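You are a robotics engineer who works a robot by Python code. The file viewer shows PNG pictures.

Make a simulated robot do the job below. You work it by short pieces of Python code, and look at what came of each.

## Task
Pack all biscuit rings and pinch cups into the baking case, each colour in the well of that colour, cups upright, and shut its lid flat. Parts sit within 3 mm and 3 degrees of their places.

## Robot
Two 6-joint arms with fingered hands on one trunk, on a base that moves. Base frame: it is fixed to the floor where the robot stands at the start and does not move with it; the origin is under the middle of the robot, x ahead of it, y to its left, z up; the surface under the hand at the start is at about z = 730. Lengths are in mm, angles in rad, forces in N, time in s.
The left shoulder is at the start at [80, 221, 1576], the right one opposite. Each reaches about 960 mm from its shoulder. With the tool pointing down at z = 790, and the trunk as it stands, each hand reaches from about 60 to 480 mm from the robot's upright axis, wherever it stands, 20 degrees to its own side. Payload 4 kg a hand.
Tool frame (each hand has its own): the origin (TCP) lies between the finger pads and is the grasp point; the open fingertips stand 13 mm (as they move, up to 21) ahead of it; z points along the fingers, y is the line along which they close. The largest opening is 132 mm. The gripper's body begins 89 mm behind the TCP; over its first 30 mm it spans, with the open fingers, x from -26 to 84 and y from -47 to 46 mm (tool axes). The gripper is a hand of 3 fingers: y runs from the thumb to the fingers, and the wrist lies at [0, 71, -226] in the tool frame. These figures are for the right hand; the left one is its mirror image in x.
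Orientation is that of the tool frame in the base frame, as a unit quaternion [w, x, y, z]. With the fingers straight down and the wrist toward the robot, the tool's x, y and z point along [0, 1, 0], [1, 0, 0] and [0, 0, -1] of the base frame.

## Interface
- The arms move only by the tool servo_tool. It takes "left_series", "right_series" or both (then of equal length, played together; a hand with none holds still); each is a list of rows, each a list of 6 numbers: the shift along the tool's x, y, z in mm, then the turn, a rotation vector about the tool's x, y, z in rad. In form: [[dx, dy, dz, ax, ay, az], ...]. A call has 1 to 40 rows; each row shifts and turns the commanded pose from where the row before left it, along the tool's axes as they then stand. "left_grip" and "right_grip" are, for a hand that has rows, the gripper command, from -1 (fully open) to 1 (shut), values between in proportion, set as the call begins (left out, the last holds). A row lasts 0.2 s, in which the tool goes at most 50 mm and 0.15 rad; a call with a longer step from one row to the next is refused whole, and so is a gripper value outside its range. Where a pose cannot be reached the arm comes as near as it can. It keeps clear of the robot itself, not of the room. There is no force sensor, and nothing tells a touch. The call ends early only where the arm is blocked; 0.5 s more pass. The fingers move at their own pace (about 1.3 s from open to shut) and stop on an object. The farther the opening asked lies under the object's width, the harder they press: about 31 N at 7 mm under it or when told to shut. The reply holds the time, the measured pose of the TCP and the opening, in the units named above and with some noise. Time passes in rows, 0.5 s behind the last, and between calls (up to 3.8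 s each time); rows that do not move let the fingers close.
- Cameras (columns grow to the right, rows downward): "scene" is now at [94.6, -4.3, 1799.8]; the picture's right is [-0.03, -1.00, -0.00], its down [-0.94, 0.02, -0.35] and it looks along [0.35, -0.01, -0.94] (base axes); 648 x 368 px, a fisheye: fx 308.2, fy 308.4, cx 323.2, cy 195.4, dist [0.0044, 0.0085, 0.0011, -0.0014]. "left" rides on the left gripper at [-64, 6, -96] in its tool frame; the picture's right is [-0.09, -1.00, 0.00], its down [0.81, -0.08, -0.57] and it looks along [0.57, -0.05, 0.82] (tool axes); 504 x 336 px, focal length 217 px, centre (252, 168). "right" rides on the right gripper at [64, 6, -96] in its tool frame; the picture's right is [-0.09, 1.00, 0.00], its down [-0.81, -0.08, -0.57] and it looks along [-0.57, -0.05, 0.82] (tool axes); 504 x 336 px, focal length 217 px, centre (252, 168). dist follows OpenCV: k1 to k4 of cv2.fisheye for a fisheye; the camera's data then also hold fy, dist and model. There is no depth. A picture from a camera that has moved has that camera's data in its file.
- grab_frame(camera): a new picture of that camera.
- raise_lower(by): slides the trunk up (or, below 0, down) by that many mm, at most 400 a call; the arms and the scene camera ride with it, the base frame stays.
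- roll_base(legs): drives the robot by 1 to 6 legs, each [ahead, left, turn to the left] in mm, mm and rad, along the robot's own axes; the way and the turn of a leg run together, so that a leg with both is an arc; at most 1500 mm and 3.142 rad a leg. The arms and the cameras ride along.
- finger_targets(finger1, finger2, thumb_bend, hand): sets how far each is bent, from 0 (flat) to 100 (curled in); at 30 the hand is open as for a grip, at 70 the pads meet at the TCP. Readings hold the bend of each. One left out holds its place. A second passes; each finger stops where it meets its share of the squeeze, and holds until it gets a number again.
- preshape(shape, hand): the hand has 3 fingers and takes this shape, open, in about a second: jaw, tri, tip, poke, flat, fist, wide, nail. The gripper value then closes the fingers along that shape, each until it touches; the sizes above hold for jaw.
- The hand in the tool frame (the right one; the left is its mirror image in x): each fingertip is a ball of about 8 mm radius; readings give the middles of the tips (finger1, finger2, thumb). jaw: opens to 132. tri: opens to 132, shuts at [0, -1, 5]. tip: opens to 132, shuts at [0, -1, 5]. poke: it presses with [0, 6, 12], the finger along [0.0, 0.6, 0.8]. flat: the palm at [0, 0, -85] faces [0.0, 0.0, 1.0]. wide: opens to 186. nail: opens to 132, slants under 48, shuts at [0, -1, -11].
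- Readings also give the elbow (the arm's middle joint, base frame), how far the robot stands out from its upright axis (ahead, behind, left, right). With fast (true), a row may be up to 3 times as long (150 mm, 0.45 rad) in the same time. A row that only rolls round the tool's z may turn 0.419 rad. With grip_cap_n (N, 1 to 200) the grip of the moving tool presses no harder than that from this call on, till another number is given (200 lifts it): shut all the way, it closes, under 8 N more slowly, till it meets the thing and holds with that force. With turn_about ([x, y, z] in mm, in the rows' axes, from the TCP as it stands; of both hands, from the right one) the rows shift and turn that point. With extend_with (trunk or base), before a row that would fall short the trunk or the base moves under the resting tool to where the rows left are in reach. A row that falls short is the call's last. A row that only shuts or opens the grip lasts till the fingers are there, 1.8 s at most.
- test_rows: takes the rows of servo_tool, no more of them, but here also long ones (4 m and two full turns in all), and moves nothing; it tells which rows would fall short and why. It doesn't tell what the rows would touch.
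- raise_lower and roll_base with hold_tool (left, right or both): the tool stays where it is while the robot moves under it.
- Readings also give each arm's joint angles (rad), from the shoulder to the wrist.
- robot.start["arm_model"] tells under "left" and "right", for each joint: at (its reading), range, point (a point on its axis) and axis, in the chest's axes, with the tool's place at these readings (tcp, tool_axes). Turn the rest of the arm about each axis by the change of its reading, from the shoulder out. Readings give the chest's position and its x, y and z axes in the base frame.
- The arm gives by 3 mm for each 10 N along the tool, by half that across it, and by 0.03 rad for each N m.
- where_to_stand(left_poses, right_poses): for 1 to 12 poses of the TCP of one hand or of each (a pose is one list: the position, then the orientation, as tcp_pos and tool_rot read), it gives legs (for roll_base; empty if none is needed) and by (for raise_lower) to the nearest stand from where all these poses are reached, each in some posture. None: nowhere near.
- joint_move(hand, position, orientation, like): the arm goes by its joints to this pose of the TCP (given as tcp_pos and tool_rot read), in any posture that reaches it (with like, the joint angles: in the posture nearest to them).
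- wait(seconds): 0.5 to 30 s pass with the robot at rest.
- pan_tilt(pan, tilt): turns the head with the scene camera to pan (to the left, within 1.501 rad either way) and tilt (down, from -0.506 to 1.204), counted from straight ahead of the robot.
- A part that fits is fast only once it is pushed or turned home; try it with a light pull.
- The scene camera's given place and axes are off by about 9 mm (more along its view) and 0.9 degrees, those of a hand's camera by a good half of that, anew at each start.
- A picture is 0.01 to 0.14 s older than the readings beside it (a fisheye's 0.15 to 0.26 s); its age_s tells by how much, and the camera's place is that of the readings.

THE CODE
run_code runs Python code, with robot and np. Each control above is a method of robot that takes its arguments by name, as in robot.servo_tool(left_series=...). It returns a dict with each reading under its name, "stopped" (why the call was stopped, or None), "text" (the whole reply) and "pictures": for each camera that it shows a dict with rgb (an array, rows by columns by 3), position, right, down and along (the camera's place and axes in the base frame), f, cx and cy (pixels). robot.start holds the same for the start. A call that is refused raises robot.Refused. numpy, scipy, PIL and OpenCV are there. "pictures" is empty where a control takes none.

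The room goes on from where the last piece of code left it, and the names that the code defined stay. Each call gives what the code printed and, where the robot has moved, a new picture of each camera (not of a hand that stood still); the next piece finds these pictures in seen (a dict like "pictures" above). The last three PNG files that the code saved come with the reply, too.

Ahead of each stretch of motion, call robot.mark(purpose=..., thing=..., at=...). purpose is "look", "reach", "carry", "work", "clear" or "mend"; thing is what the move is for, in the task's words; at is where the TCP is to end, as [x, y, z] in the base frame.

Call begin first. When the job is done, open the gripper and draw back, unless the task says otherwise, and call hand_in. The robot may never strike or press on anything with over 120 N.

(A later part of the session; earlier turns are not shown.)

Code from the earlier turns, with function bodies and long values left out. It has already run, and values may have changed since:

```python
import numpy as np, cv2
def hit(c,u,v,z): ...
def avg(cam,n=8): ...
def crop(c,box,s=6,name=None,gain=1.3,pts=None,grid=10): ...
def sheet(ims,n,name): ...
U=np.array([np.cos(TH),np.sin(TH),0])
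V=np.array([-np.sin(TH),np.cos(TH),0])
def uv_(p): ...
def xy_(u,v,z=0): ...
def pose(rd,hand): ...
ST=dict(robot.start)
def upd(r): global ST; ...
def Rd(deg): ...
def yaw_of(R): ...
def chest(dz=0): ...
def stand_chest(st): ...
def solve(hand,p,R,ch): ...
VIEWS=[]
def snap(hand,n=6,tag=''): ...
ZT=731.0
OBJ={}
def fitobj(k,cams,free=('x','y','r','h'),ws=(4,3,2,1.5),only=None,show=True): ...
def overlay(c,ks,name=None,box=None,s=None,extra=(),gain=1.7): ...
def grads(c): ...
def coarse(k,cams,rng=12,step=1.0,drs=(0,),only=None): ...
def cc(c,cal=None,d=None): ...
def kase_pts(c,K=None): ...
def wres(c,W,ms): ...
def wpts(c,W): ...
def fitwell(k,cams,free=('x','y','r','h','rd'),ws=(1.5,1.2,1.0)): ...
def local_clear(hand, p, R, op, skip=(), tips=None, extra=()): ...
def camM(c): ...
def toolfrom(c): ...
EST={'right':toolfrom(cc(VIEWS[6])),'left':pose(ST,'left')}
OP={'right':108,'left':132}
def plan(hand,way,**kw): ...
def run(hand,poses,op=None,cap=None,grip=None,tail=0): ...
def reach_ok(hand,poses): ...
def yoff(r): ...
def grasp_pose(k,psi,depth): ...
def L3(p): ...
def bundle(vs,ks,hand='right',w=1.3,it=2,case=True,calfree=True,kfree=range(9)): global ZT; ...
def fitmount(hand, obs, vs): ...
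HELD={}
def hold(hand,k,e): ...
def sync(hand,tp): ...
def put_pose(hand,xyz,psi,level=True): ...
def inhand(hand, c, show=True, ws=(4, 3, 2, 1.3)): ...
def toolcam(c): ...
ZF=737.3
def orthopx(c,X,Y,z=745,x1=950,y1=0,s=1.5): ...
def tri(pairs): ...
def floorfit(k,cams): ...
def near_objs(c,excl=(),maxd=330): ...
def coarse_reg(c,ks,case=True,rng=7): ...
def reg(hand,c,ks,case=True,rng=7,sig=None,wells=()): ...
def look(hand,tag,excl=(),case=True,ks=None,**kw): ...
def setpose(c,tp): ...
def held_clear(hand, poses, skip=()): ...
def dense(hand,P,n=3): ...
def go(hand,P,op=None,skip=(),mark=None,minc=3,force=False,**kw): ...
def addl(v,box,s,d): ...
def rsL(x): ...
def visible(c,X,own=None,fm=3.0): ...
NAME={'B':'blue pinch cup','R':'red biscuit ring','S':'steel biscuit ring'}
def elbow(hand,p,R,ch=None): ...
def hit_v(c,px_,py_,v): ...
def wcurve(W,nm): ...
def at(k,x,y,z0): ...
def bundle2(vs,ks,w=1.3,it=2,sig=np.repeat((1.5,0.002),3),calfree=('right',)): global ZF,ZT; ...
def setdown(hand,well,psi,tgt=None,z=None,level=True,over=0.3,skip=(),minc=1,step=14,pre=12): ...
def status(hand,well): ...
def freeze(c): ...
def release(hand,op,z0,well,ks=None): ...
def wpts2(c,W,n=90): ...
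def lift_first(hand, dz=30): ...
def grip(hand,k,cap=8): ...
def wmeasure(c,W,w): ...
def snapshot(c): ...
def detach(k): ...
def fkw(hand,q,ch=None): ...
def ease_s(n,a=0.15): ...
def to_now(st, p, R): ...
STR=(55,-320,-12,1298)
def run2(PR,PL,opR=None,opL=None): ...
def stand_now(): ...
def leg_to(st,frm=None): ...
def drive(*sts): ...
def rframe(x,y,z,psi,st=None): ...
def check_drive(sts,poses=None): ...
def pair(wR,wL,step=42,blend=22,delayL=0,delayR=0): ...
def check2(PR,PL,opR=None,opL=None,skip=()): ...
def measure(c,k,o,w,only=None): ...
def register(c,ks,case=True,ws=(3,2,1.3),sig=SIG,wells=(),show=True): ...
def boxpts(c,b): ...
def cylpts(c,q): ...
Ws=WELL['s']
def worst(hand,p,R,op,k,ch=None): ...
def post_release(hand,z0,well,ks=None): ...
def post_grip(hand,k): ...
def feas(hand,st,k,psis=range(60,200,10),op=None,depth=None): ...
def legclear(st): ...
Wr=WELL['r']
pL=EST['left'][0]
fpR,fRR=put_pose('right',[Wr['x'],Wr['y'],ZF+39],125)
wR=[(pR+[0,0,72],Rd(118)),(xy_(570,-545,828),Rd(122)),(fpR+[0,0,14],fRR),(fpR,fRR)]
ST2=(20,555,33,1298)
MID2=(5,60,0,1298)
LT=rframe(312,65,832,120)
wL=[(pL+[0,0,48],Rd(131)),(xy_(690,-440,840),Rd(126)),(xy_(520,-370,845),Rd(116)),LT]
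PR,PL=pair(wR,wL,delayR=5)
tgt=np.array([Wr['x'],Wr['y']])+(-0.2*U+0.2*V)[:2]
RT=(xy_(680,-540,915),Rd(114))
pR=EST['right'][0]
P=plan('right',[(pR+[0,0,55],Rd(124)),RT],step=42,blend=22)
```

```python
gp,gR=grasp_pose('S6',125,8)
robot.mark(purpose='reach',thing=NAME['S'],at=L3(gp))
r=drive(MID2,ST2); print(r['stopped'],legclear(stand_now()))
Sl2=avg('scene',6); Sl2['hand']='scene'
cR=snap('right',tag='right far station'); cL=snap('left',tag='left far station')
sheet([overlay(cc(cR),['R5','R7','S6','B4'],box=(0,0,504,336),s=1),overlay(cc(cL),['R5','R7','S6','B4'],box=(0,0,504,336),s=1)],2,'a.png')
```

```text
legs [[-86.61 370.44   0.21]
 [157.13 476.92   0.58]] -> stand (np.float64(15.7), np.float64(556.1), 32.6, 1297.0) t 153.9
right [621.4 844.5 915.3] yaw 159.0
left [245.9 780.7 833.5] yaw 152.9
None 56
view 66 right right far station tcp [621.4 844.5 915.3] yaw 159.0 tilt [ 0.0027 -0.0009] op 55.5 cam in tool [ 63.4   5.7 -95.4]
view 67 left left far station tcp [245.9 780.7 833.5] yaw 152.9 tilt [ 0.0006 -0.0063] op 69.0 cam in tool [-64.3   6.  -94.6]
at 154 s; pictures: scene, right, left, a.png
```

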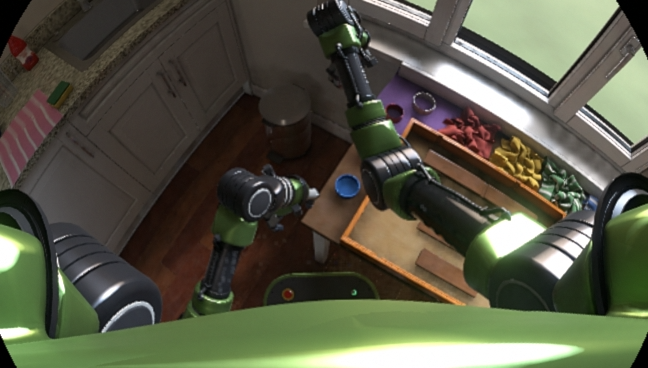

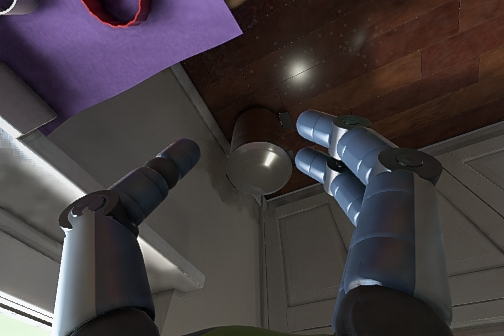

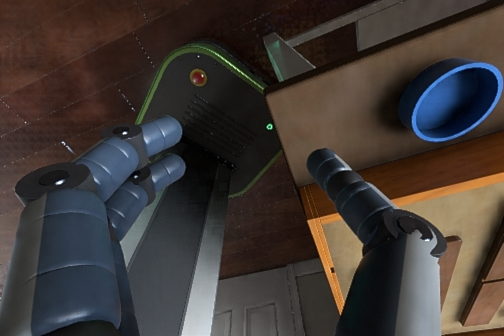

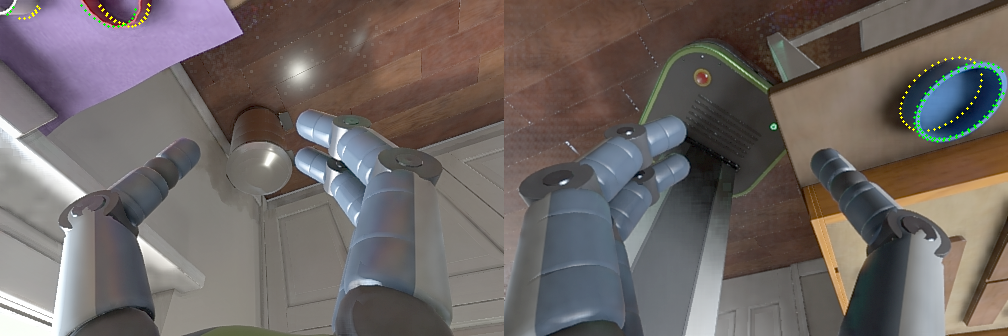

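```python
s_=cc(Sl2); print('S6 from scene',uv_(hit(s_,424.5,101.5,ZT+28)),'B4',uv_(hit(s_,347,185.5,ZT+20)))
for ps in (130,135,140,145,150):
    for dp in (6,8):
        p=np.array([Ws['x'],Ws['y'],ZF+30-dp+5])-Rd(ps)[:,1]*yoff(38); print(ps,dp,local_clear('right',p,Rd(ps),79,('S6','S4','S3')),round(solve('right',p,Rd(ps),stand_chest(STR))[1],2))
gpR,gRR=grasp_pose('S6',126,8); gpL,gRL=grasp_pose('B4',146,4)
wR=[(xy_(740,730,860),Rd(140)),(gpR+[0,0,56],gRR)]
wL=[(xy_(360,742,830),Rd(149)),(gpL+[0,0,62],gRL)]
PR,PL=pair(wR,wL); ok=check2(PR,PL,opR=92,opL=82)
print([round(float(solve('right',p,R,chest())[1]),2) for p,R in PR])
```

```text
S6 from scene [800.7 640.3 757.6] B4 [406.8 714.6 749.6]
130 6 [('lside', 2.5), ('rside', 9.3), ('far', 11.7)] 0.63
130 8 [('lside', 1.8), ('rside', 8.9), ('far', 11.3)] 0.62
135 6 [('lside', 4.9), ('far', 8.3), ('rside', 12.5)] 0.68
135 8 [('lside', 4.3), ('far', 7.8), ('rside', 12.2)] 0.67
140 6 [('far', 5.2), ('lside', 7.6), ('rside', 16.1)] 0.73
140 8 [('far', 4.6), ('lside', 7.1), ('rside', 15.8)] 0.72
145 6 [('far', 2.5), ('lside', 10.7), ('S7', 18.1)] 0.77
145 8 [('far', 1.8), ('lside', 10.3), ('S7', 18.1)] 0.76
150 6 [('far', 0.2), ('lside', 14.2), ('S7', 18.2)] 0.69
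150 8 [('far', -0.7), ('lside', 13.8), ('S7', 18.2)] 0.7
right n 10 joint margin 0.26 max step 0.10 [('upstand', (24, 9)), ('sill', (41, 9)), ('trayF', (64, 8)), ('trayL', (67, 8)), ('table', (70, 9))]
   finger clearance ('upstand', 24.4) held (99,)
left n 10 joint margin 0.16 max step 0.07 [('trayL', (38, 9)), ('trayin', (57, 9)), ('table', (72, 9)), ('trayN', (97, 1)), ('other', (98, 5))]
   finger clearance ('trayL', 37.9) held (99,)
every row is in reach
[0.26, 0.27, 0.29, 0.32, 0.35, 0.38, 0.41, 0.45, 0.48, 0.5]
at 154 s; pictures: scene
```

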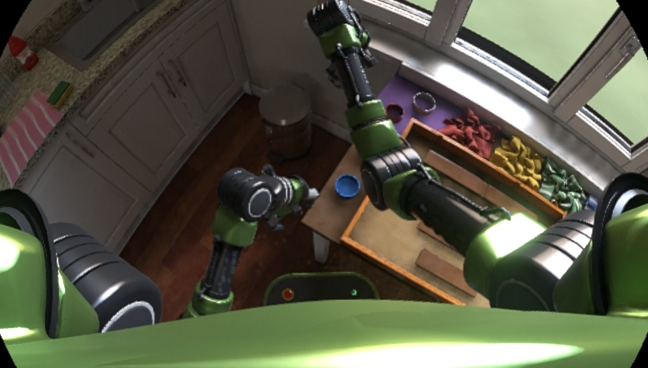

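```python
OBJ['S6']['x'],OBJ['S6']['y']=xy_(804,645)[:2]
gpR,gRR=grasp_pose('S6',126,8); wR=[(xy_(740,730,860),Rd(140)),(gpR+[0,0,56],gRR)]
PR,PL=pair(wR,wL)
if check2(PR,PL,opR=92,opL=82):
    robot.mark(purpose='reach',thing=NAME['S'],at=L3(gpR))
    run2(PR,PL,opR=92,opL=82)
    cR=snap('right',tag='over S6'); cL=snap('left',tag='over B4'); eR=cc(cR); eL=cc(cL)
    coarse('S6',[eR],10,0.7); fitobj('S6',[eR],free=('x','y','r'),ws=(2.5,1.8,1.3))
    coarse('B4',[eL],6,0.5); fitobj('B4',[eL],free=('x','y','r'),ws=(2.5,1.8,1.3))
    sheet([overlay(eR,['S6','R5']),overlay(eL,['B4','R7'])],2,'a.png')
```

```text
right n 10 joint margin 0.26 max step 0.09 [('upstand', (28, 9)), ('sill', (44, 9)), ('trayF', (61, 8)), ('trayL', (64, 8)), ('table', (70, 9))]
   finger clearance ('upstand', 27.6) held (99,)
left n 10 joint margin 0.16 max step 0.07 [('trayL', (38, 9)), ('trayin', (57, 9)), ('table', (72, 9)), ('trayN', (97, 1)), ('other', (98, 5))]
   finger clearance ('trayL', 37.9) held (99,)
every row is in reach
right t 157.0 at [806.4 646.9 810.5] yaw 126.3 read-plan [ 2.7  1.6 -2.1] [0.002 0.002 0.005] op 91.1 chest z 1297.4
left t 157.0 at [408.7 720.7 814.5] yaw 146.3 read-plan [-0.3  1.7 -0.2] [-0.    -0.004  0.006] op 80.5 chest z 1297.4
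view 68 right over S6 tcp [806.4 646.9 810.5] yaw 126.3 tilt [-0.0023  0.0016] op 91.1 cam in tool [ 65.7   7.2 -96.6]
view 69 left over B4 tcp [408.7 720.7 814.5] yaw 146.3 tilt [ 0.0045 -0.0004] op 80.5 cam in tool [-65.    5.2 -96.6]
S6 xy 938.0 421.0 uv [801.6 643.9] d 76.8 h 30.0 z0 729.6 t 1.6 n 181 med 0.35
B4 xy 577.5 592.3 uv [409.6 718.8] d 68.3 h 22.1 z0 729.6 t 3.0 n 196 med 0.30
at 157 s; pictures: scene, right, left, a.png
```

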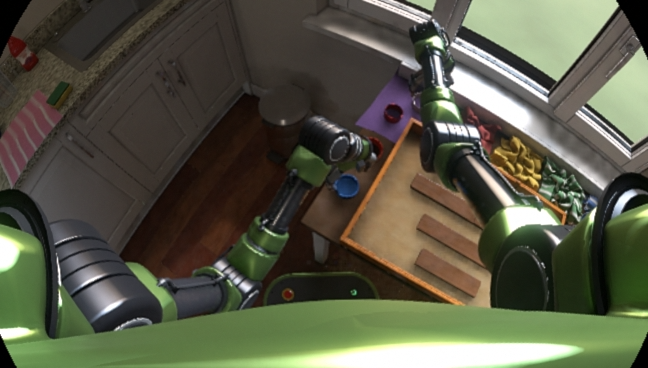

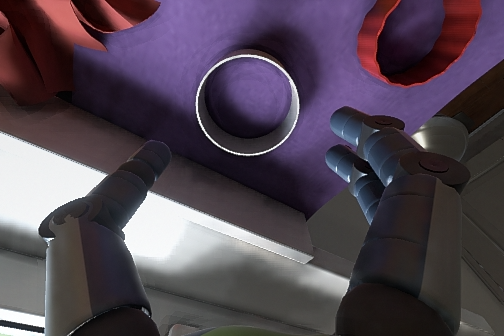

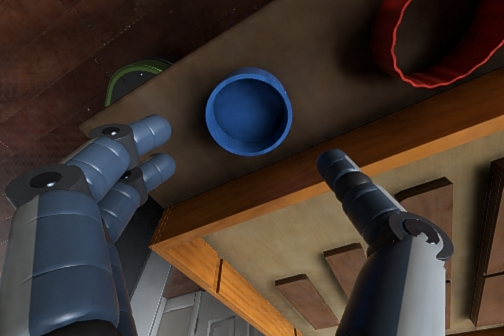

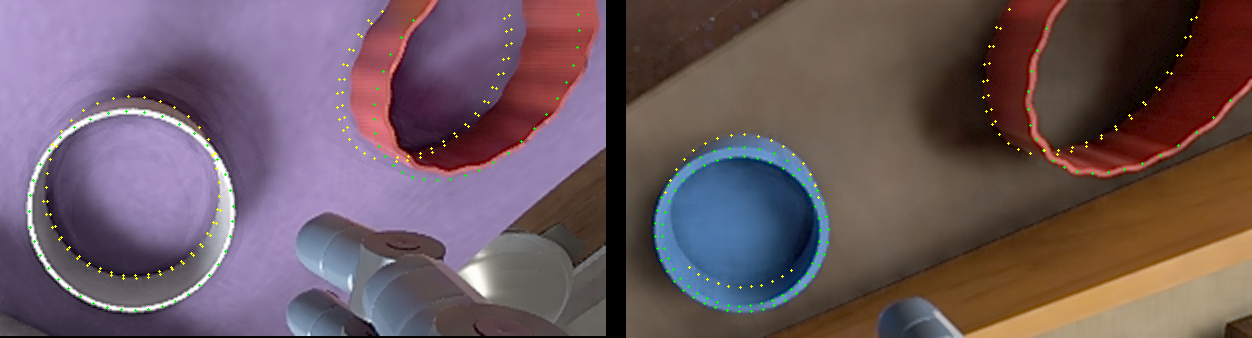

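```python
OBJ['S6']['r']=38.05; fitobj('S6',[eR],free=('x','y','z0'),ws=(2.5,1.8,1.3))
o=dict(OBJ['B4']); OBJ['B4']['t']=3.1
fitobj('B4',[eL],free=('x','y','r','z0'),ws=(2,1.5,1.2),only=('to','ti','bo'))
OBJ['B4'].update(r=33.3,h=22.2); fitobj('B4',[eL],free=('x','y','z0'),ws=(2,1.5,1.2),only=('to','ti','bo'))
sheet([overlay(eR,['S6']),overlay(eL,['B4'])],2,'a.png')
for q in ((310,262),(200,215),(100,160),(306,218),(200,168),(70,102)): print(q,uv_(hit(eR,*q,806)),uv_(hit(eR,*q,731)))
```

```text
S6 xy 937.5 420.9 uv [801.1 643.7] d 76.1 h 30.0 z0 730.8 t 1.6 n 181 med 0.32
B4 xy 582.3 597.2 uv [413.  724.7] d 61.9 h 22.1 z0 745.6 t 3.1 n 199 med 0.09
B4 xy 583.4 598.3 uv [413.8 726.1] d 66.6 h 22.2 z0 749.4 t 3.1 n 156 med 0.14
(310, 262) [876.7 753.7 806. ] [965.  847.6 731. ]
(200, 215) [871.2 645.7 806. ] [955.6 665.4 731. ]
(100, 160) [857.7 574.9 806. ] [932.9 545.8 731. ]
(306, 218) [833.5 714.  806. ] [892.  780.5 731. ]
(200, 168) [831.9 629.1 806. ] [889.4 637.2 731. ]
(70, 102) [827.8 555.9 806. ] [882.5 513.8 731. ]
at 157 s; pictures: a.png
```

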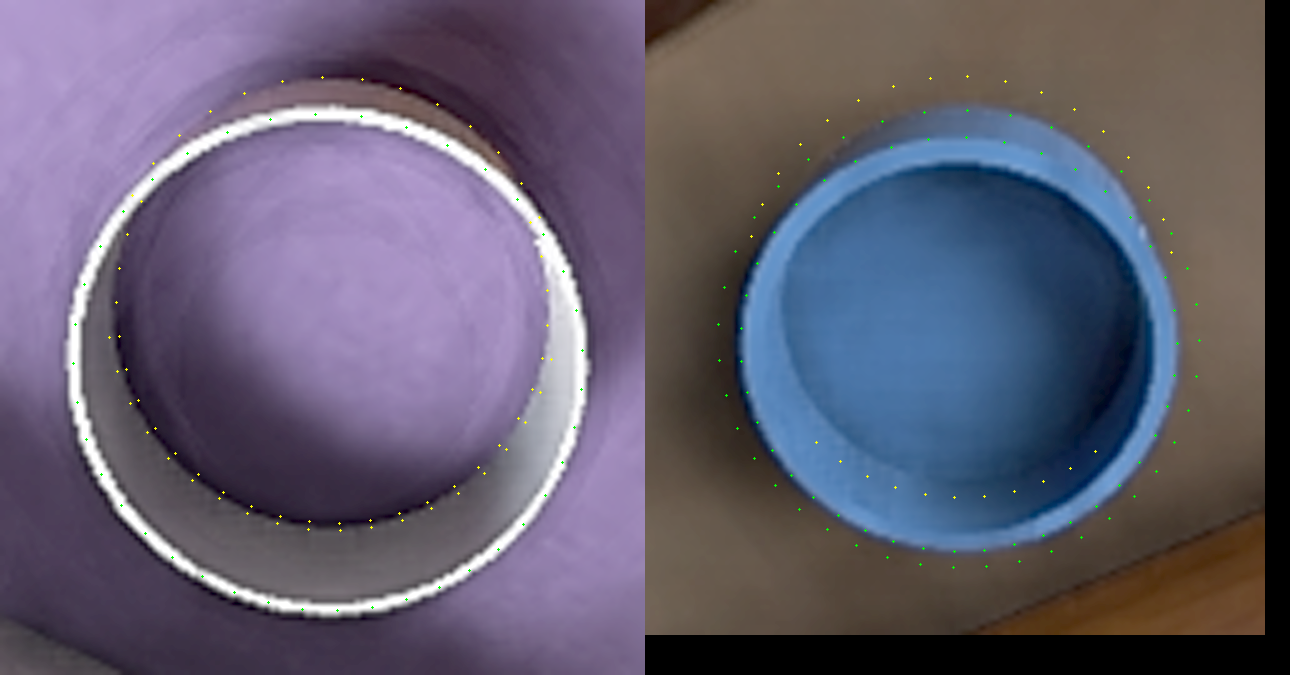

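```python
OBJ['B4'].update(o); OBJ['B4']['z0']=ZT
e67=cc(VIEWS[67])
for cams in ([eL],[e67],[eL,e67]):
    OBJ['B4'].update(o); fitobj('B4',cams,free=('x','y','r','h','t'),ws=(3,2,1.5,1.2))
OBJ['B4'].update(o); fitobj('B4',[cc(VIEWS[29])],free=('x','y','r','h','t'),ws=(3,2,1.5,1.2))
b3=dict(OBJ['B3'])
for i in (44,46,50):
    OBJ['B3'].update(b3); e_=cc(VIEWS[i]); coarse('B3',[e_],5,0.5); fitobj('B3',[e_],free=('x','y','r','h'),ws=(2.5,1.8,1.3))
OBJ['B3'].update(b3)
OBJ['B4'].update(o); fitobj('B4',[eL],free=('x','y','r','h','t'),ws=(3,2,1.5,1.2))
sheet([overlay(e67,['B4']),overlay(eL,['B4'])],2,'a.png')
```

```text
B4 xy 577.4 592.2 uv [409.5 718.6] d 68.9 h 21.6 z0 729.6 t 3.5 n 201 med 0.08
B4 xy 578.7 591.5 uv [410.9 718.2] d 68.3 h 21.6 z0 729.6 t 3.6 n 157 med 0.14
B4 xy 577.9 592.6 uv [409.9 719.1] d 68.1 h 23.0 z0 729.6 t 3.5 n 353 med 0.22
B4 xy 577.6 593.1 uv [409.4 719.6] d 68.1 h 21.6 z0 729.6 t 3.4 n 151 med 0.06
B3 xy 566.2 -291.5 uv [ 621.4 -139.3] d 54.3 h 18.7 z0 729.6 t 3.0 n 64 med 0.20
B3 xy 565.4 -291.7 uv [ 620.7 -139.8] d 55.1 h 18.0 z0 729.6 t 3.0 n 68 med 0.17
B3 xy 566.1 -290.7 uv [ 621.1 -138.6] d 54.5 h 18.5 z0 729.6 t 3.0 n 88 med 0.18
B4 xy 577.4 592.2 uv [409.5 718.6] d 68.9 h 21.6 z0 729.6 t 3.5 n 201 med 0.08
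at 157 s; pictures: a.png
```

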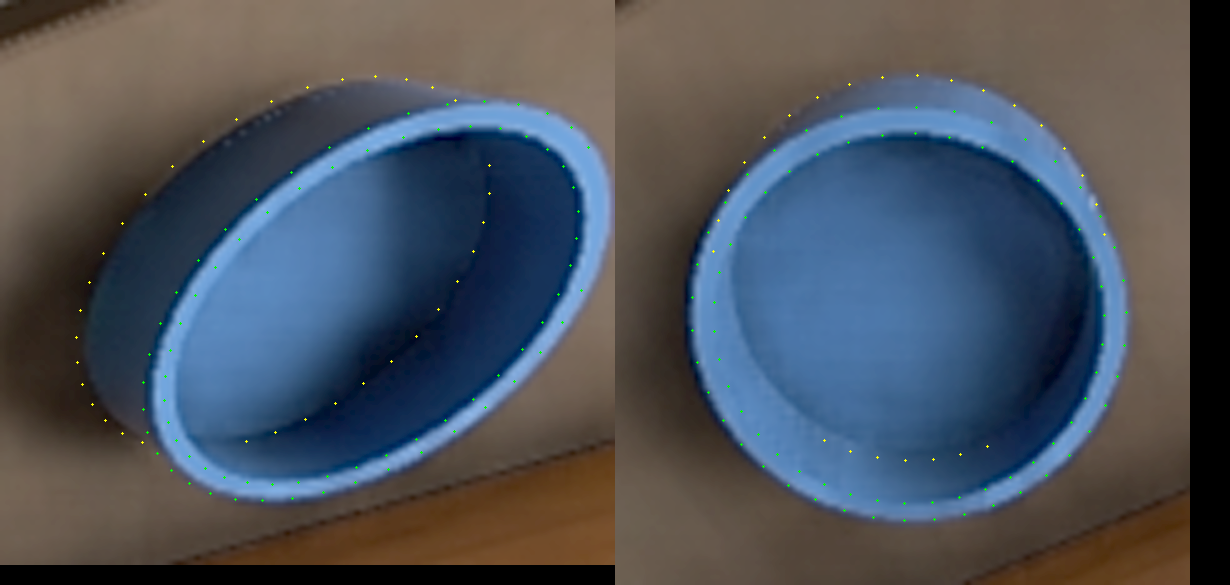

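```python
OBJ['B4'].update(r=33.9,h=21.6,t=3.4,z0=ZT); OBJ['S6']['z0']=730.5; fitobj('S6',[eR],free=('x','y'),ws=(1.8,1.3)); OBJ['S6']['good']=True
eL=reg('left',cL,['B4'],case=False,rng=3); eR=reg('right',cR,['S6'],case=False,rng=3)
coarse('R5',[eR],8,0.5); fitobj('R5',[eR],free=('x','y','z0'),ws=(2.5,1.8,1.3))
gpR,gRR=grasp_pose('S6',126,8); gpL,gRL=grasp_pose('B4',146,4)
PR,PL=pair([(gpR+[0,0,40],gRR),(gpR,gRR)],[(gpL+[0,0,42],gRL),(gpL,gRL)],step=18,blend=4)
if check2(PR,PL,skip=('S6','B4')):
    robot.mark(purpose='reach',thing=NAME['S'],at=L3(gpR))
    run2(PR,PL)
    cR=snap('right',tag='around S6'); eR=reg('right',cR,['S6'],case=False,rng=4); print('right off grasp',uv_(EST['right'][0]-gpR))
    cL=snap('left',tag='around B4'); eL=reg('left',cL,['B4'],case=False,rng=4); print('left off grasp',uv_(EST['left'][0]-gpL))
    sheet([overlay(eR,['S6']),overlay(eL,['B4'])],2,'a.png')
```

```text
S6 xy 937.6 420.9 uv [801.2 643.7] d 76.1 h 30.0 z0 730.5 t 1.6 n 178 med 0.26
registered [-0.0208 -0.5533  2.6317  0.0001 -0.0001 -0.    ] n 193 med 0.09
   tool [408.8 721.6 812.2] minus reading [ 0.3  0.9 -2.3] tilt [ 0.0036 -0.0044]
registered [-0.2548  0.5311  0.3006  0.0036  0.0012  0.0009] n 176 med 0.31
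   tool [803.7 647.6 811.2] minus reading [-2.4  1.3  0.7] tilt [-0.0067  0.0011]
R5 xy 861.2 512.7 uv [704.1 713.2] d 59.3 h 30.0 z0 730.2 t 1.6 n 102 med 0.20
right n 6 joint margin 0.49 max step 0.05 [('table', (14, 5)), ('upstand', (26, 2)), ('sill', (44, 0)), ('trayF', (53, 5)), ('trayL', (56, 5))]
   finger clearance ('R5', 23.3) held (99,)
left n 6 joint margin 0.34 max step 0.03 [('table', (9, 5)), ('trayL', (23, 5)), ('trayin', (23, 5)), ('trayN', (101, 5)), ('other', (110, 0))]
   finger clearance ('trayL', 22.6) held (99,)
every row is in reach
right t 158.7 at [803.3 641.4 758.1] yaw 125.8 read-plan [ 1.3 -2.4  0.6] [-0.003 -0.007 -0.003] op 91.1 chest z 1297.4
left t 158.7 at [409.5 718.5 753.8] yaw 145.7 read-plan [-0.3  0.2  1.6] [ 0.006  0.002 -0.005] op 80.5 chest z 1297.4
view 70 right around S6 tcp [803.3 641.4 758.1] yaw 125.8 tilt [ 0.0066 -0.0028] op 91.1 cam in tool [ 63.1   7.7 -97. ]
registered [-0.2096 -0.7808 -0.3542  0.0067 -0.0008 -0.0006] n 202 med 0.59
   tool [801.2 643.  758.8] minus reading [-1.6  2.1  0.7] tilt [ 0.0006 -0.0049]
right off grasp [-0.2 -0.4  1.3]
view 71 left around B4 tcp [409.5 718.5 753.8] yaw 145.7 tilt [-0.0021  0.0056] op 80.5 cam in tool [-64.7   5.3 -95.7]
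registered [ 0.9352  0.7007  2.2742  0.0008 -0.0005 -0.0004] n 258 med 0.10
   tool [409.7 718.7 751.3] minus reading [ 0.3  0.1 -2.5] tilt [-0.0014  0.0078]
left off grasp [-0.1  0.3 -0.9]
at 159 s; pictures: scene, right, left, a.png
```

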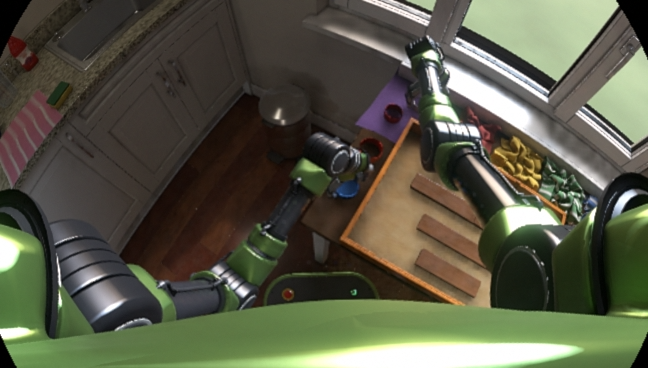

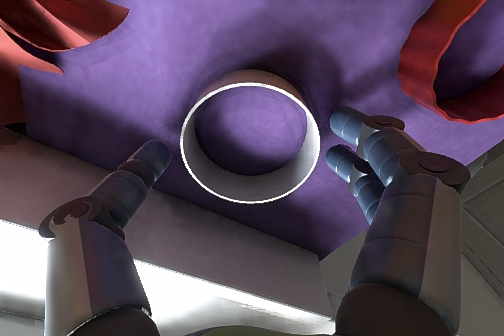

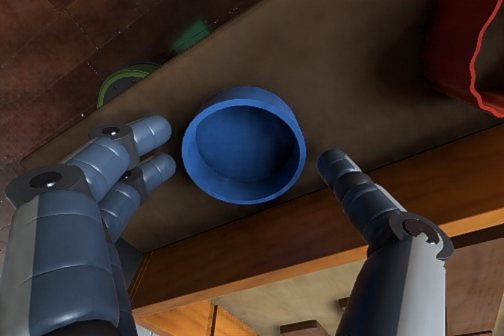

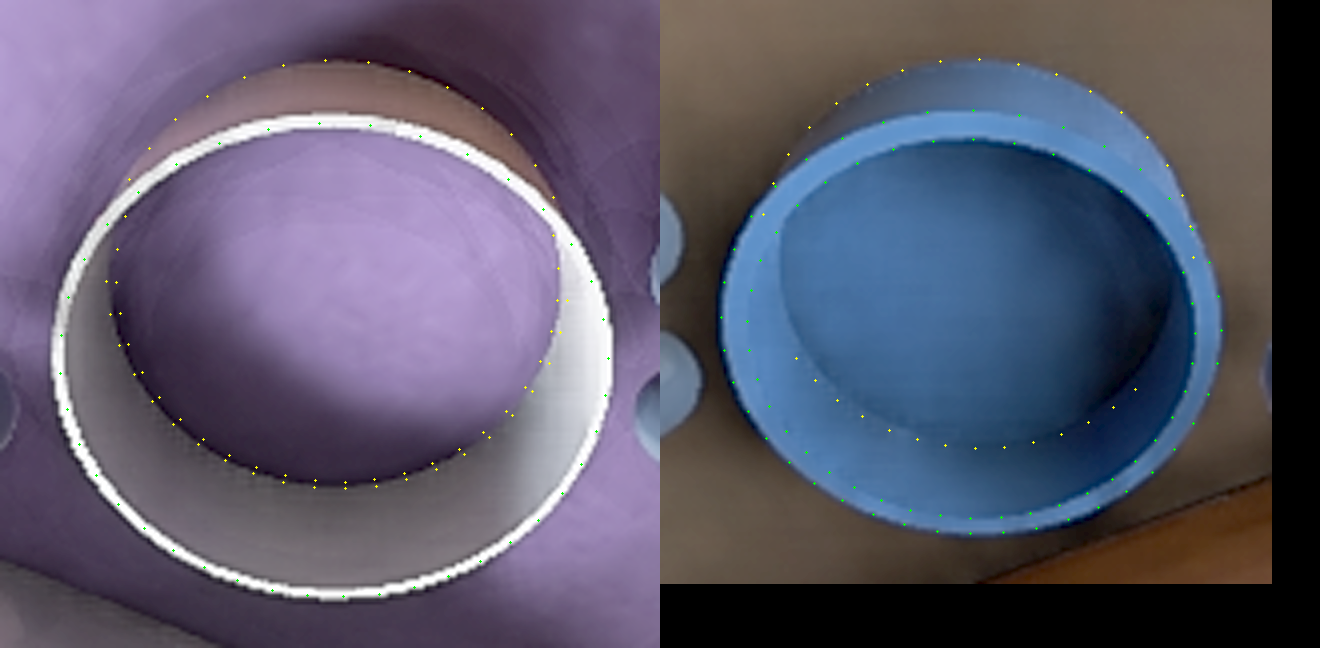

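```python
s6=dict(OBJ['S6'])
e68=cc(VIEWS[68],d=np.zeros(6)); e70=cc(VIEWS[70],d=np.zeros(6))
for e_ in (e68,e70):
    OBJ['S6'].update(s6); fitobj('S6',[e_],free=('x','y','z0'),ws=(3,2,1.3),only=('top',))
    OBJ['S6'].update(s6); fitobj('S6',[e_],free=('x','y','z0','h'),ws=(3,2,1.3))
OBJ['S6'].update(s6); fitobj('S6',[e68,e70],free=('x','y','z0','h','r'),ws=(3,2,1.3))
OBJ['S6'].update(s6)
```

```text
S6 xy 937.5 420.9 uv [801.2 643.7] d 76.1 h 30.0 z0 730.2 t 1.6 n 123 med 0.13
S6 xy 937.5 420.9 uv [801.2 643.6] d 76.1 h 27.2 z0 733.0 t 1.6 n 181 med 0.11
S6 xy 938.3 421.3 uv [801.8 644.3] d 76.1 h 30.0 z0 731.4 t 1.6 n 123 med 0.12
S6 xy 938.4 421.3 uv [801.9 644.2] d 76.1 h 27.1 z0 734.2 t 1.6 n 207 med 0.14
S6 xy 935.6 420.5 uv [799.4 642.8] d 73.2 h 26.1 z0 739.5 t 1.6 n 378 med 0.16
at 159 s; pictures: none, as the robot has not moved
```

```python
def post_grip(hand,k,only=None):
    OP[hand]=2*OBJ[k]['r']-3; print('   tips',ST[hand+'_fingertips'],'op',ST[hand+'_opening']); detach(k)
    c=snap(hand,tag=k+' gripped'); e=setpose(c,EST[hand]); coarse(k,[e],5,0.7,only=only); fitobj(k,[e],free=('x','y','z0'),ws=(2.5,1.8,1.3),only=only); hold(hand,k,e); OBJ[k]['good']=False
    c.pop('dcal'); return c,e
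r=upd(robot.servo_tool(right_series=[[0.]*6],left_series=[[0.]*6],left_grip=1.0,right_grip=1.0,grip_cap_n=9))
cR,eR=post_grip('right','S6',only=('top',)); cL,eL=post_grip('left','B4')
sheet([overlay(eR,['S6']),overlay(eL,['B4'])],2,'a.png')
```

```text
tips [[11.3, 44.7, 5.3], [-11.8, 43.5, 5.1], [-0.1, -44.2, 3.6]] op 70.6
view 72 right S6 gripped tcp [803.2 641.3 758. ] yaw 125.8 tilt [ 0.0066 -0.0028] op 70.6 cam in tool [ 63.1   7.6 -97.1]
S6 xy 937.3 420.5 uv [801.  643.2] d 76.1 h 30.0 z0 730.5 t 1.6 n 109 med 0.19
held S6 bottom in tool [-0.   0.4 28.3] axis [ 0.001 -0.005 -1.   ]
   tips [[-11.7, 39.9, 4.6], [11.5, 38.3, 5.3], [0.0, -37.8, 4.0]] op 59.9
view 73 left B4 gripped tcp [410.1 717.2 753.4] yaw 145.7 tilt [-0.0021  0.0056] op 59.9 cam in tool [-64.2   6.3 -97.7]
B4 xy 577.5 592.6 uv [409.5 719.1] d 67.8 h 21.6 z0 729.4 t 3.4 n 215 med 0.14
held B4 bottom in tool [-0.1  0.3 21.9] axis [-0.004  0.007 -1.   ]
at 160 s; pictures: scene, right, left, a.png
```

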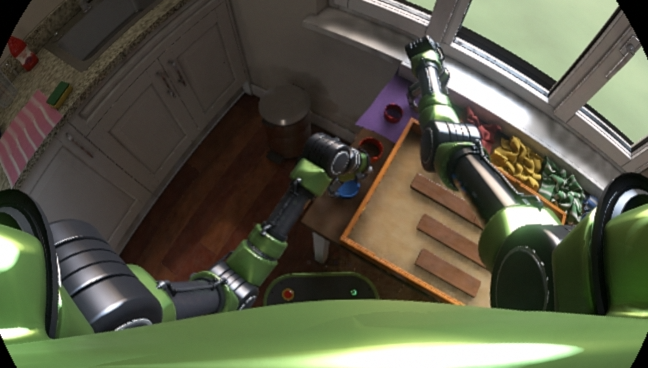

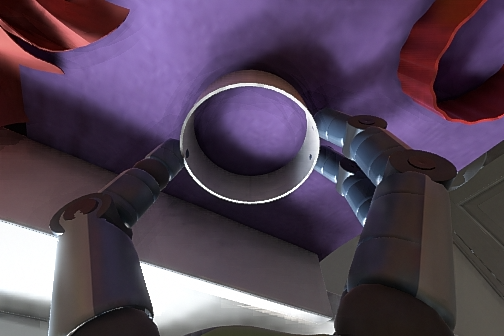

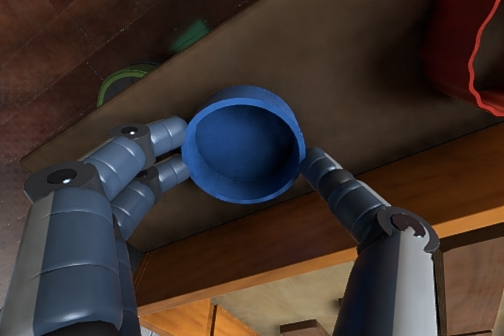

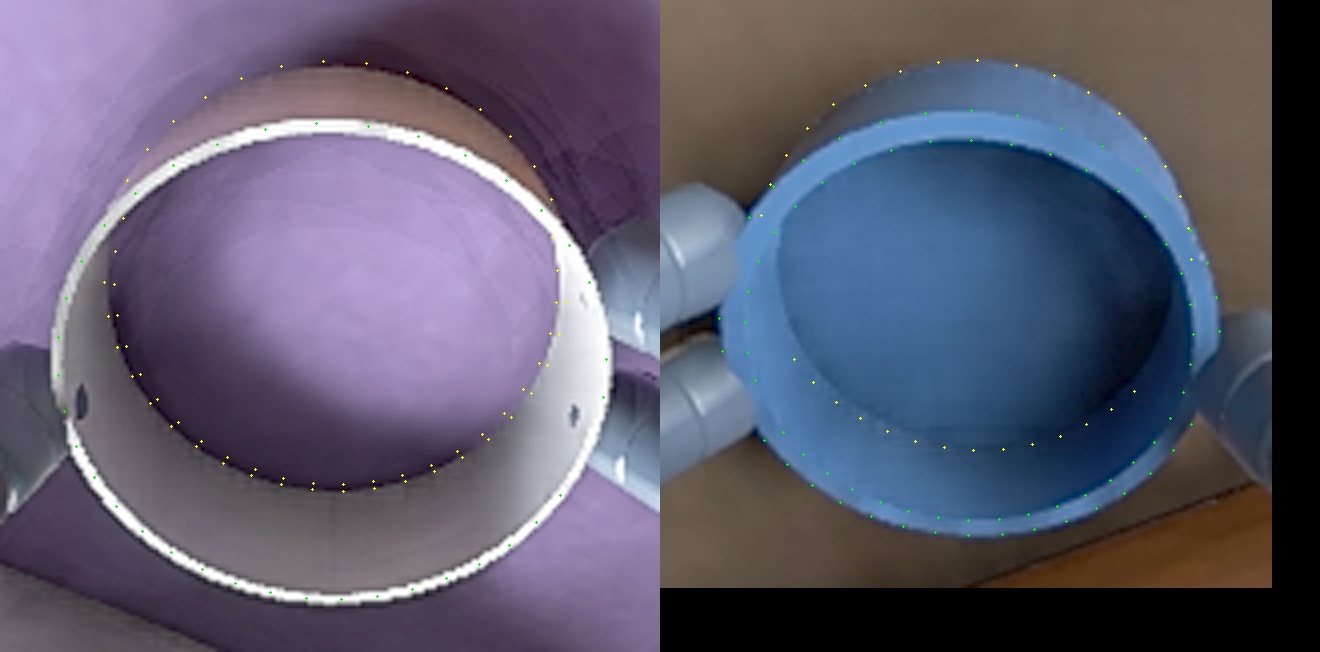

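```python
sheet([crop(VIEWS[15],(150,70,360,230),3,None,1.5,grid=0),crop(VIEWS[73],(150,70,360,230),3,None,1.5,grid=0)],2,'a.png'); print(VIEWS[15]['tips'],VIEWS[15]['op'])
pR=EST['right'][0]; pL=EST['left'][0]
STR=(52,-316.6,-12.1,1297)
# travel poses: as they will lie at the case
RTb=to_now(STR,xy_(730,-520,915),Rd(128)); LTb=rframe(312,40,845,115)
print(uv_(RTb[0]),yaw_of(RTb[1]),uv_(LTb[0]),yaw_of(LTb[1]))
wR=[(pR+[0,0,75],Rd(127)),(xy_(770,720,880),Rd(148)),RTb]; wL=[(pL+[0,0,75],Rd(146)),LTb]
PR,PL=pair(wR,wL,step=36); ok=check2(PR,PL)
check_drive([MID2,STR],{'right':RTb,'left':LTb})
```

```text
[[ 11.3  46.    5. ]
 [-11.9  45.9   5.4]
 [  0.7 -43.8   3.8]] 72.3
[640.7 888.5 915. ] 172.69087476710786 [257.  758.1 845. ] 147.59999999999997
right n 15 joint margin 0.43 max step 0.11 [('table', (21, 0)), ('upstand', (29, 0)), ('sill', (46, 0)), ('trayF', (54, 0)), ('trayL', (57, 0))]
   finger clearance ('upstand', 28.3) held (32.9, 'upstand', 0)
left n 15 joint margin 0.15 max step 0.06 [('table', (11, 0)), ('trayL', (25, 0)), ('trayin', (27, 0)), ('other', (75, 11)), ('trayN', (85, 12))]
   finger clearance ('trayL', 24.8) held (28.1, 'trayin', 3)
every row is in reach
drive right [('ledge', 42), ('board', 59), ('redtool', 59), ('board2', 96)]
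drive left [('trayR', 37), ('trayN', 37), ('trayL', 39), ('redtool', 41)]
base u max 52
at 160 s; pictures: scene, a.png
```

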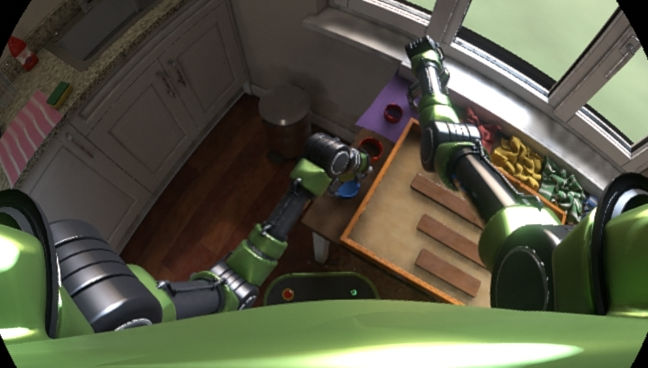

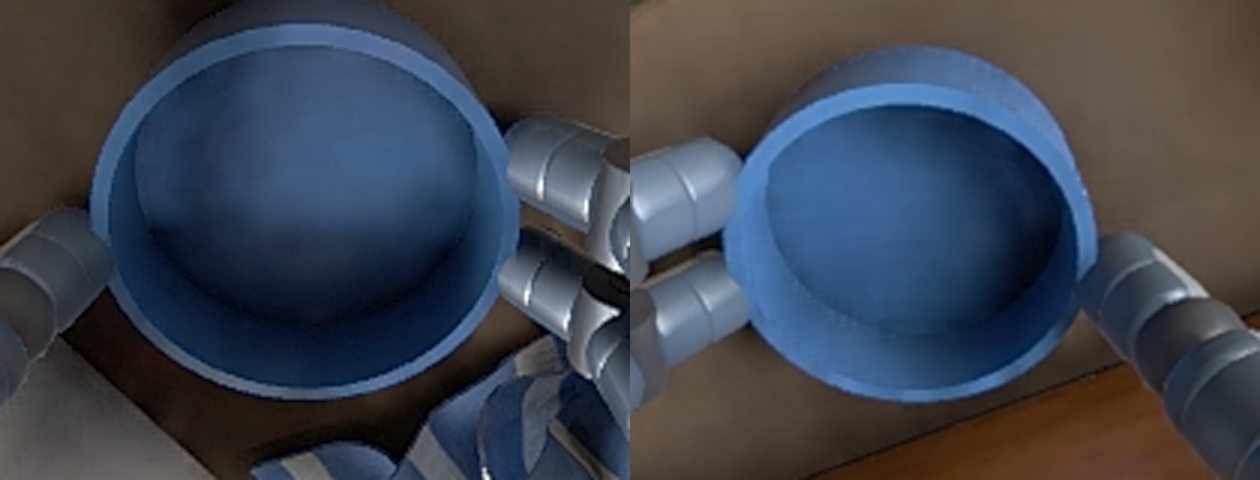

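```python
robot.mark(purpose='carry',thing=NAME['S'],at=L3([Ws['x'],Ws['y'],ZF+28]))
run2(PR,PL)
cR=snap('right',tag='S6 lifted'); cL=snap('left',tag='B4 lifted')
a=inhand('right',cR); b=inhand('left',cL); sheet([a,b],2,'a.png'); print(ST['left_fingertips'],ST['right_fingertips'])
print(held_clear.__name__); check_drive([MID2,STR])
```

```text
right t 164.4 at [641.9 886.1 915. ] yaw 172.8 read-plan [ 0.5 -2.6  0. ] [ 0.003 -0.005  0.003] op 70.3 chest z 1298.7
left t 164.4 at [257.4 756.1 847.4] yaw 147.7 read-plan [-0.1 -2.   2.4] [-0.001  0.008  0.001] op 59.9 chest z 1298.7
view 74 right S6 lifted tcp [641.9 886.1 915. ] yaw 172.8 tilt [0.005  0.0034] op 70.3 cam in tool [ 63.4   4.9 -94.8]
view 75 left B4 lifted tcp [257.4 756.1 847.4] yaw 147.7 tilt [-0.0082 -0.0011] op 59.9 cam in tool [-65.3   6.6 -95.5]
registered [-0.3358  0.3651  0.0862  0.0064  0.0042  0.0043] n 198 med 0.15
in hand S6 bottom [-0.5 -0.  28. ] axis [ 0.001  0.004 -1.   ]
registered [ 1.2738  1.3017  0.3491  0.0101 -0.0093 -0.0131] n 214 med 0.14
in hand B4 bottom [-0.2  0.1 21.7] axis [-0.002  0.018 -1.   ]
[[-11.7, 39.9, 4.6], [11.5, 38.3, 5.3], [0.0, -37.8, 4.0]] [[11.3, 44.7, 5.3], [-11.8, 43.5, 5.1], [-0.1, -44.2, 3.6]]
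held_clear
drive right [('ledge', 42), ('board', 59), ('redtool', 59), ('board2', 96)]
drive left [('trayR', 37), ('trayN', 37), ('trayL', 39), ('redtool', 41)]
base u max 52
at 164 s; pictures: scene, right, left, a.png
```

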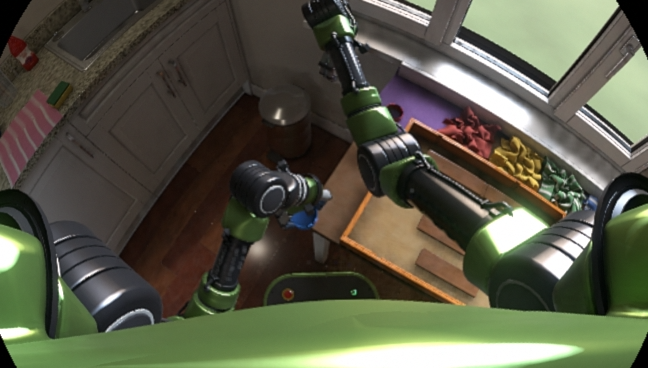

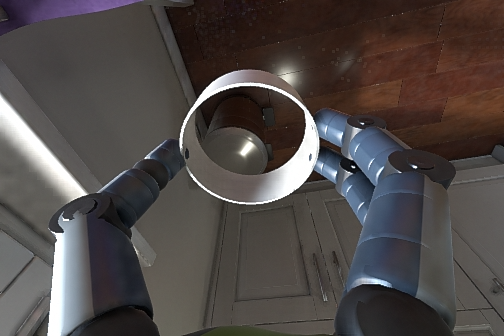

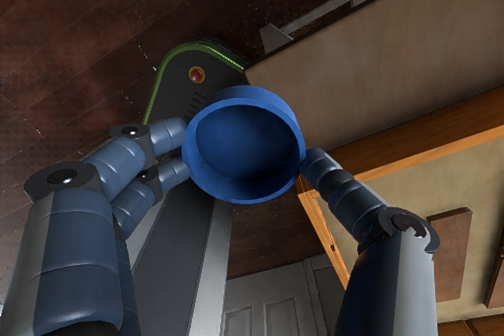

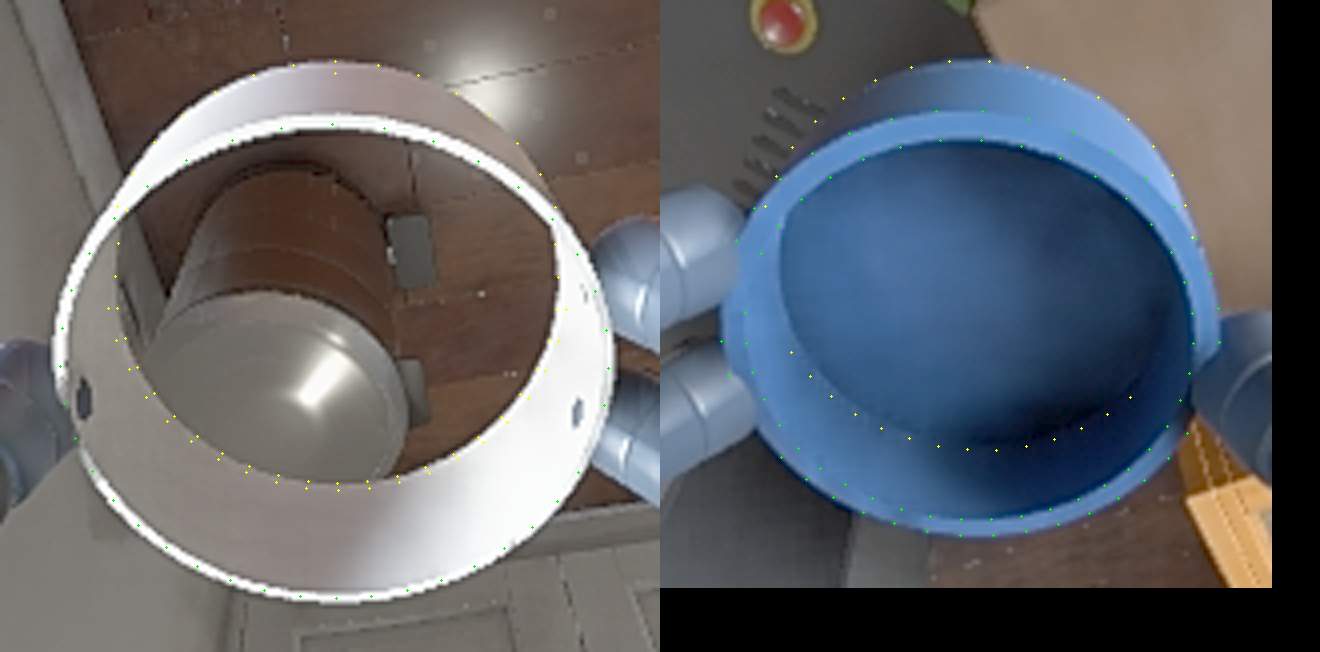

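```python
r=drive(MID2,STR); print(r['stopped'])
cR,eR=look('right','right back at case',wells=tuple('brs'),rng=10)
cL=snap('left',tag='left back at case')
overlay(eR,['S4','R3','S1','R1'],name='a.png',box=(0,0,504,336),s=2);
```

```text
legs [[-151.6  -479.79   -0.57]
 [  86.59 -370.24   -0.21]] -> stand (np.float64(58.1), np.float64(-319.7), -11.8, 1297.2) t 169.8
right [ 735.2 -521.9  914. ] yaw 128.5
left [ 369.4 -345.   848. ] yaw 103.3
None
view 76 right right back at case tcp [ 735.2 -521.9  914. ] yaw 128.5 tilt [0.0059 0.0012] op 70.3 cam in tool [ 64.8   7.6 -95.5]
registered [ 0.0946 -0.1565 -0.5908  0.0013 -0.0017  0.0013] n 781 med 0.11
   tool [ 732.3 -520.7  914.1] minus reading [-2.5  1.9  0.1] tilt [ 0.0059 -0.0007]
view 77 left left back at case tcp [ 369.4 -345.   848. ] yaw 103.3 tilt [-0.002 -0.002] op 59.9 cam in tool [-64.5   5.  -95.4]
at 170 s; pictures: scene, right, left, a.png
```

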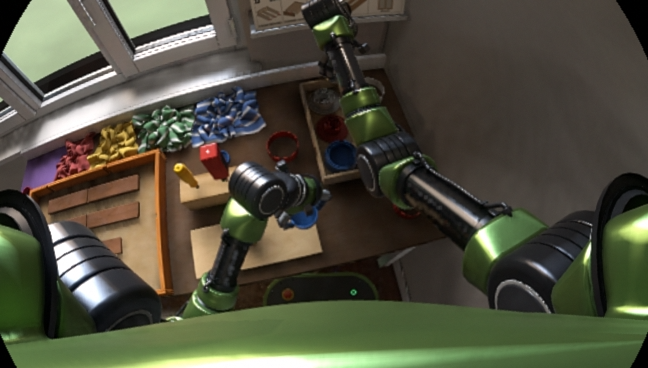

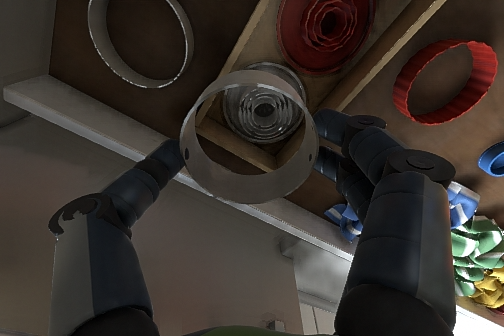

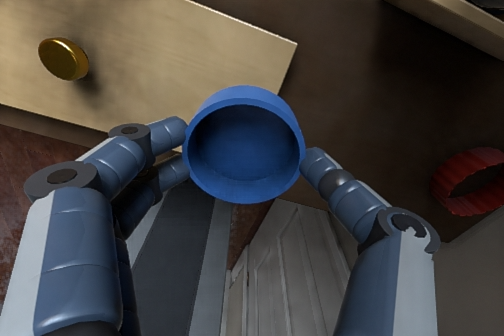

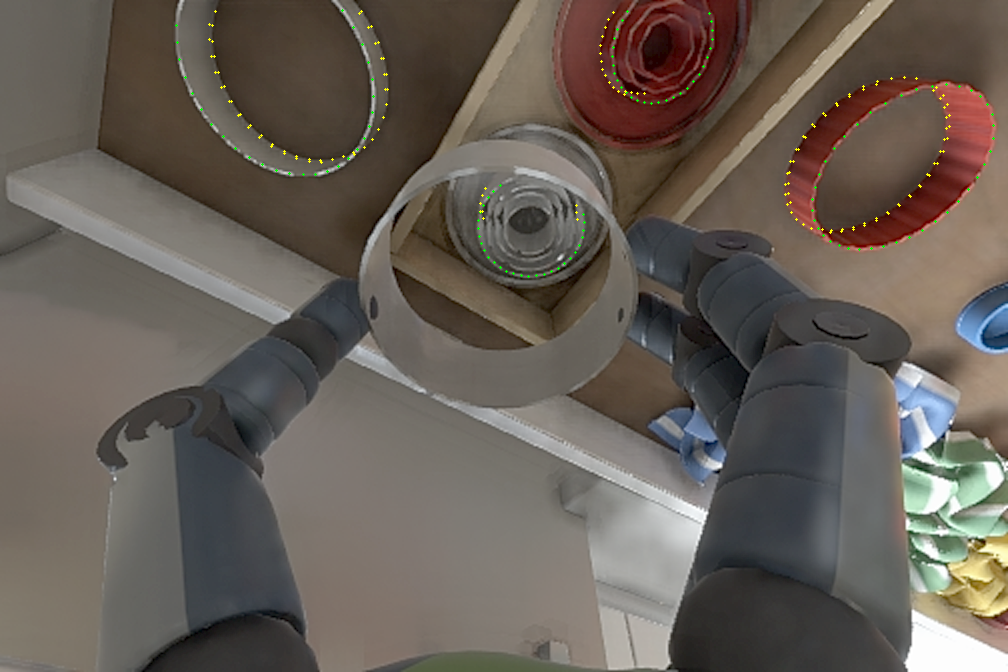

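```python
HELD['right']['b']=np.array([-0.3,0.1,28.1]); HELD['right']['ax']=np.array([0.001,0.002,-1.]); sync('right',EST['right'])
fp,fR=put_pose('right',[Ws['x'],Ws['y'],ZF+38],137)
P=plan('right',[(fp+[0,0,25],fR),(fp,fR)],step=36,blend=15)
if go('right',P,mark=('carry',NAME['S'],fp-[0,0,38])):
    cR,eR=look('right','S6 over S4',wells=tuple('brs')); status('right','s')
    overlay(eR,['S6','S4','S3'],name='a.png')
```

```text
right n 6 joint margin 0.46 max step 0.09 [('ledge', (30, 3)), ('board', (53, 3)), ('table', (60, 5)), ('other', (67, 4)), ('upstand', (70, 5))]
   finger clearance ('lside', 23.0) held clearance (8.0, 'S3', 17)
every row is in reach
right t 171.6 at [ 756.3 -487.6  804.1] yaw 137.0 read-plan [ 1.5 -0.1  0.8] [-0.001 -0.002  0.   ] op 70.3 chest z 1297.5
view 78 right S6 over S4 tcp [ 756.3 -487.6  804.1] yaw 137.0 tilt [0. 0.] op 70.3 cam in tool [ 64.3   6.6 -95.5]
registered [-0.2278 -0.297   0.2459 -0.002  -0.0007 -0.001 ] n 768 med 0.24
   tool [ 754.8 -486.9  803.5] minus reading [-1.3  1.1 -0.6] tilt [-0.0008  0.0014]
    S6 off well (u,v,z) [-0.1  1.  38.2] axis [-0.001 -0.     1.   ]
at 172 s; pictures: scene, right, a.png
```

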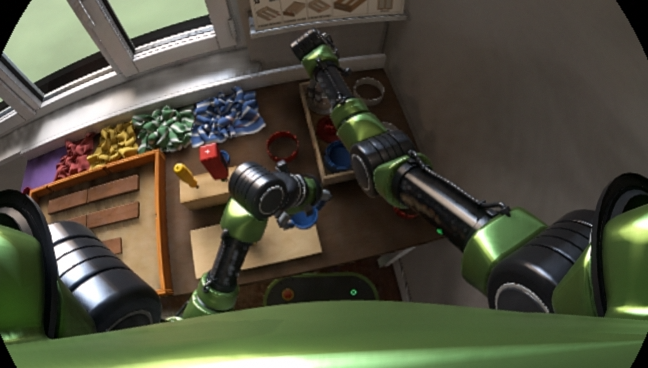

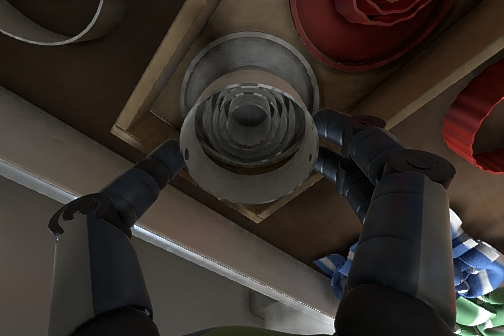

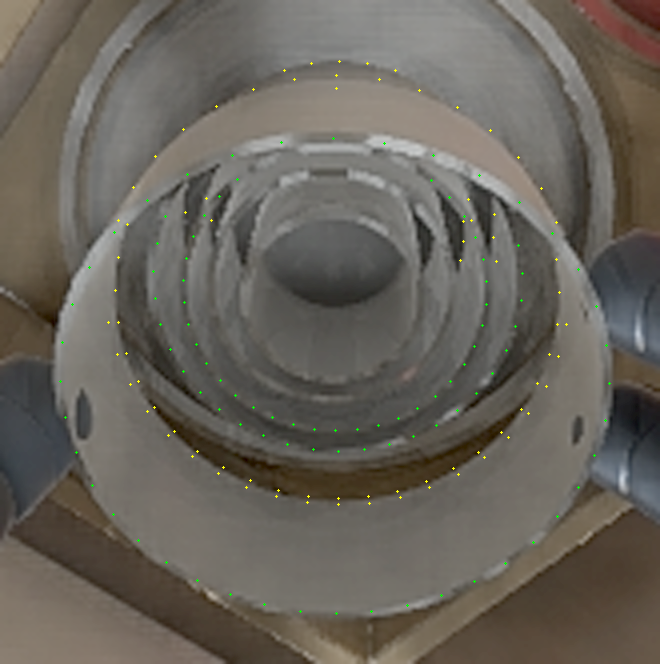

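```python
if setdown('right','s',137,skip=('S5','S7','S3','S4'),pre=6,over=0.5):
    cR,eR=look('right','S6 down',wells=tuple('brs'),excl=('S5','S7','S3','S4')); status('right','s'); print(ST['right_fingertips'])
    overlay(eR,['S6','S4','S3'],name='a.png')
    print(local_clear('right',*EST['right'],80,('S6','S4','S3')))
```

```text
right n 5 joint margin 0.73 max step 0.04 [('table', (22, 4)), ('ledge', (39, 0)), ('board', (65, 0)), ('upstand', (66, 4)), ('other', (67, 0))]
   finger clearance ('lside', 6.9) held clearance (15.5, 'far', 14)
every row is in reach
right t 173.0 at [ 755.9 -488.3  765.9] yaw 137.0 read-plan [ 0.9 -0.7  1.1] [0.    0.001 0.   ] op 70.0 chest z 1297.6
view 79 right S6 down tcp [ 755.9 -488.3  765.9] yaw 137.0 tilt [-0.0025  0.0014] op 70.0 cam in tool [ 64.2   6.8 -94.9]
registered [-1.2532  0.335  -0.0515  0.0017  0.0028  0.0008] n 384 med 0.29
   tool [ 755.  -488.1  765.2] minus reading [-0.8  0.5 -0.7] tilt [-0.0052  0.0017]
    S6 off well (u,v,z) [-0.  -0.2 -0.1] axis [ 0.003 -0.001  1.   ]
[[11.3, 44.7, 5.3], [-11.8, 43.5, 5.1], [-0.1, -44.2, 3.6]]
[('lside', 5.7), ('far', 6.6), ('rside', 13.2)]
at 173 s; pictures: scene, right, a.png
```

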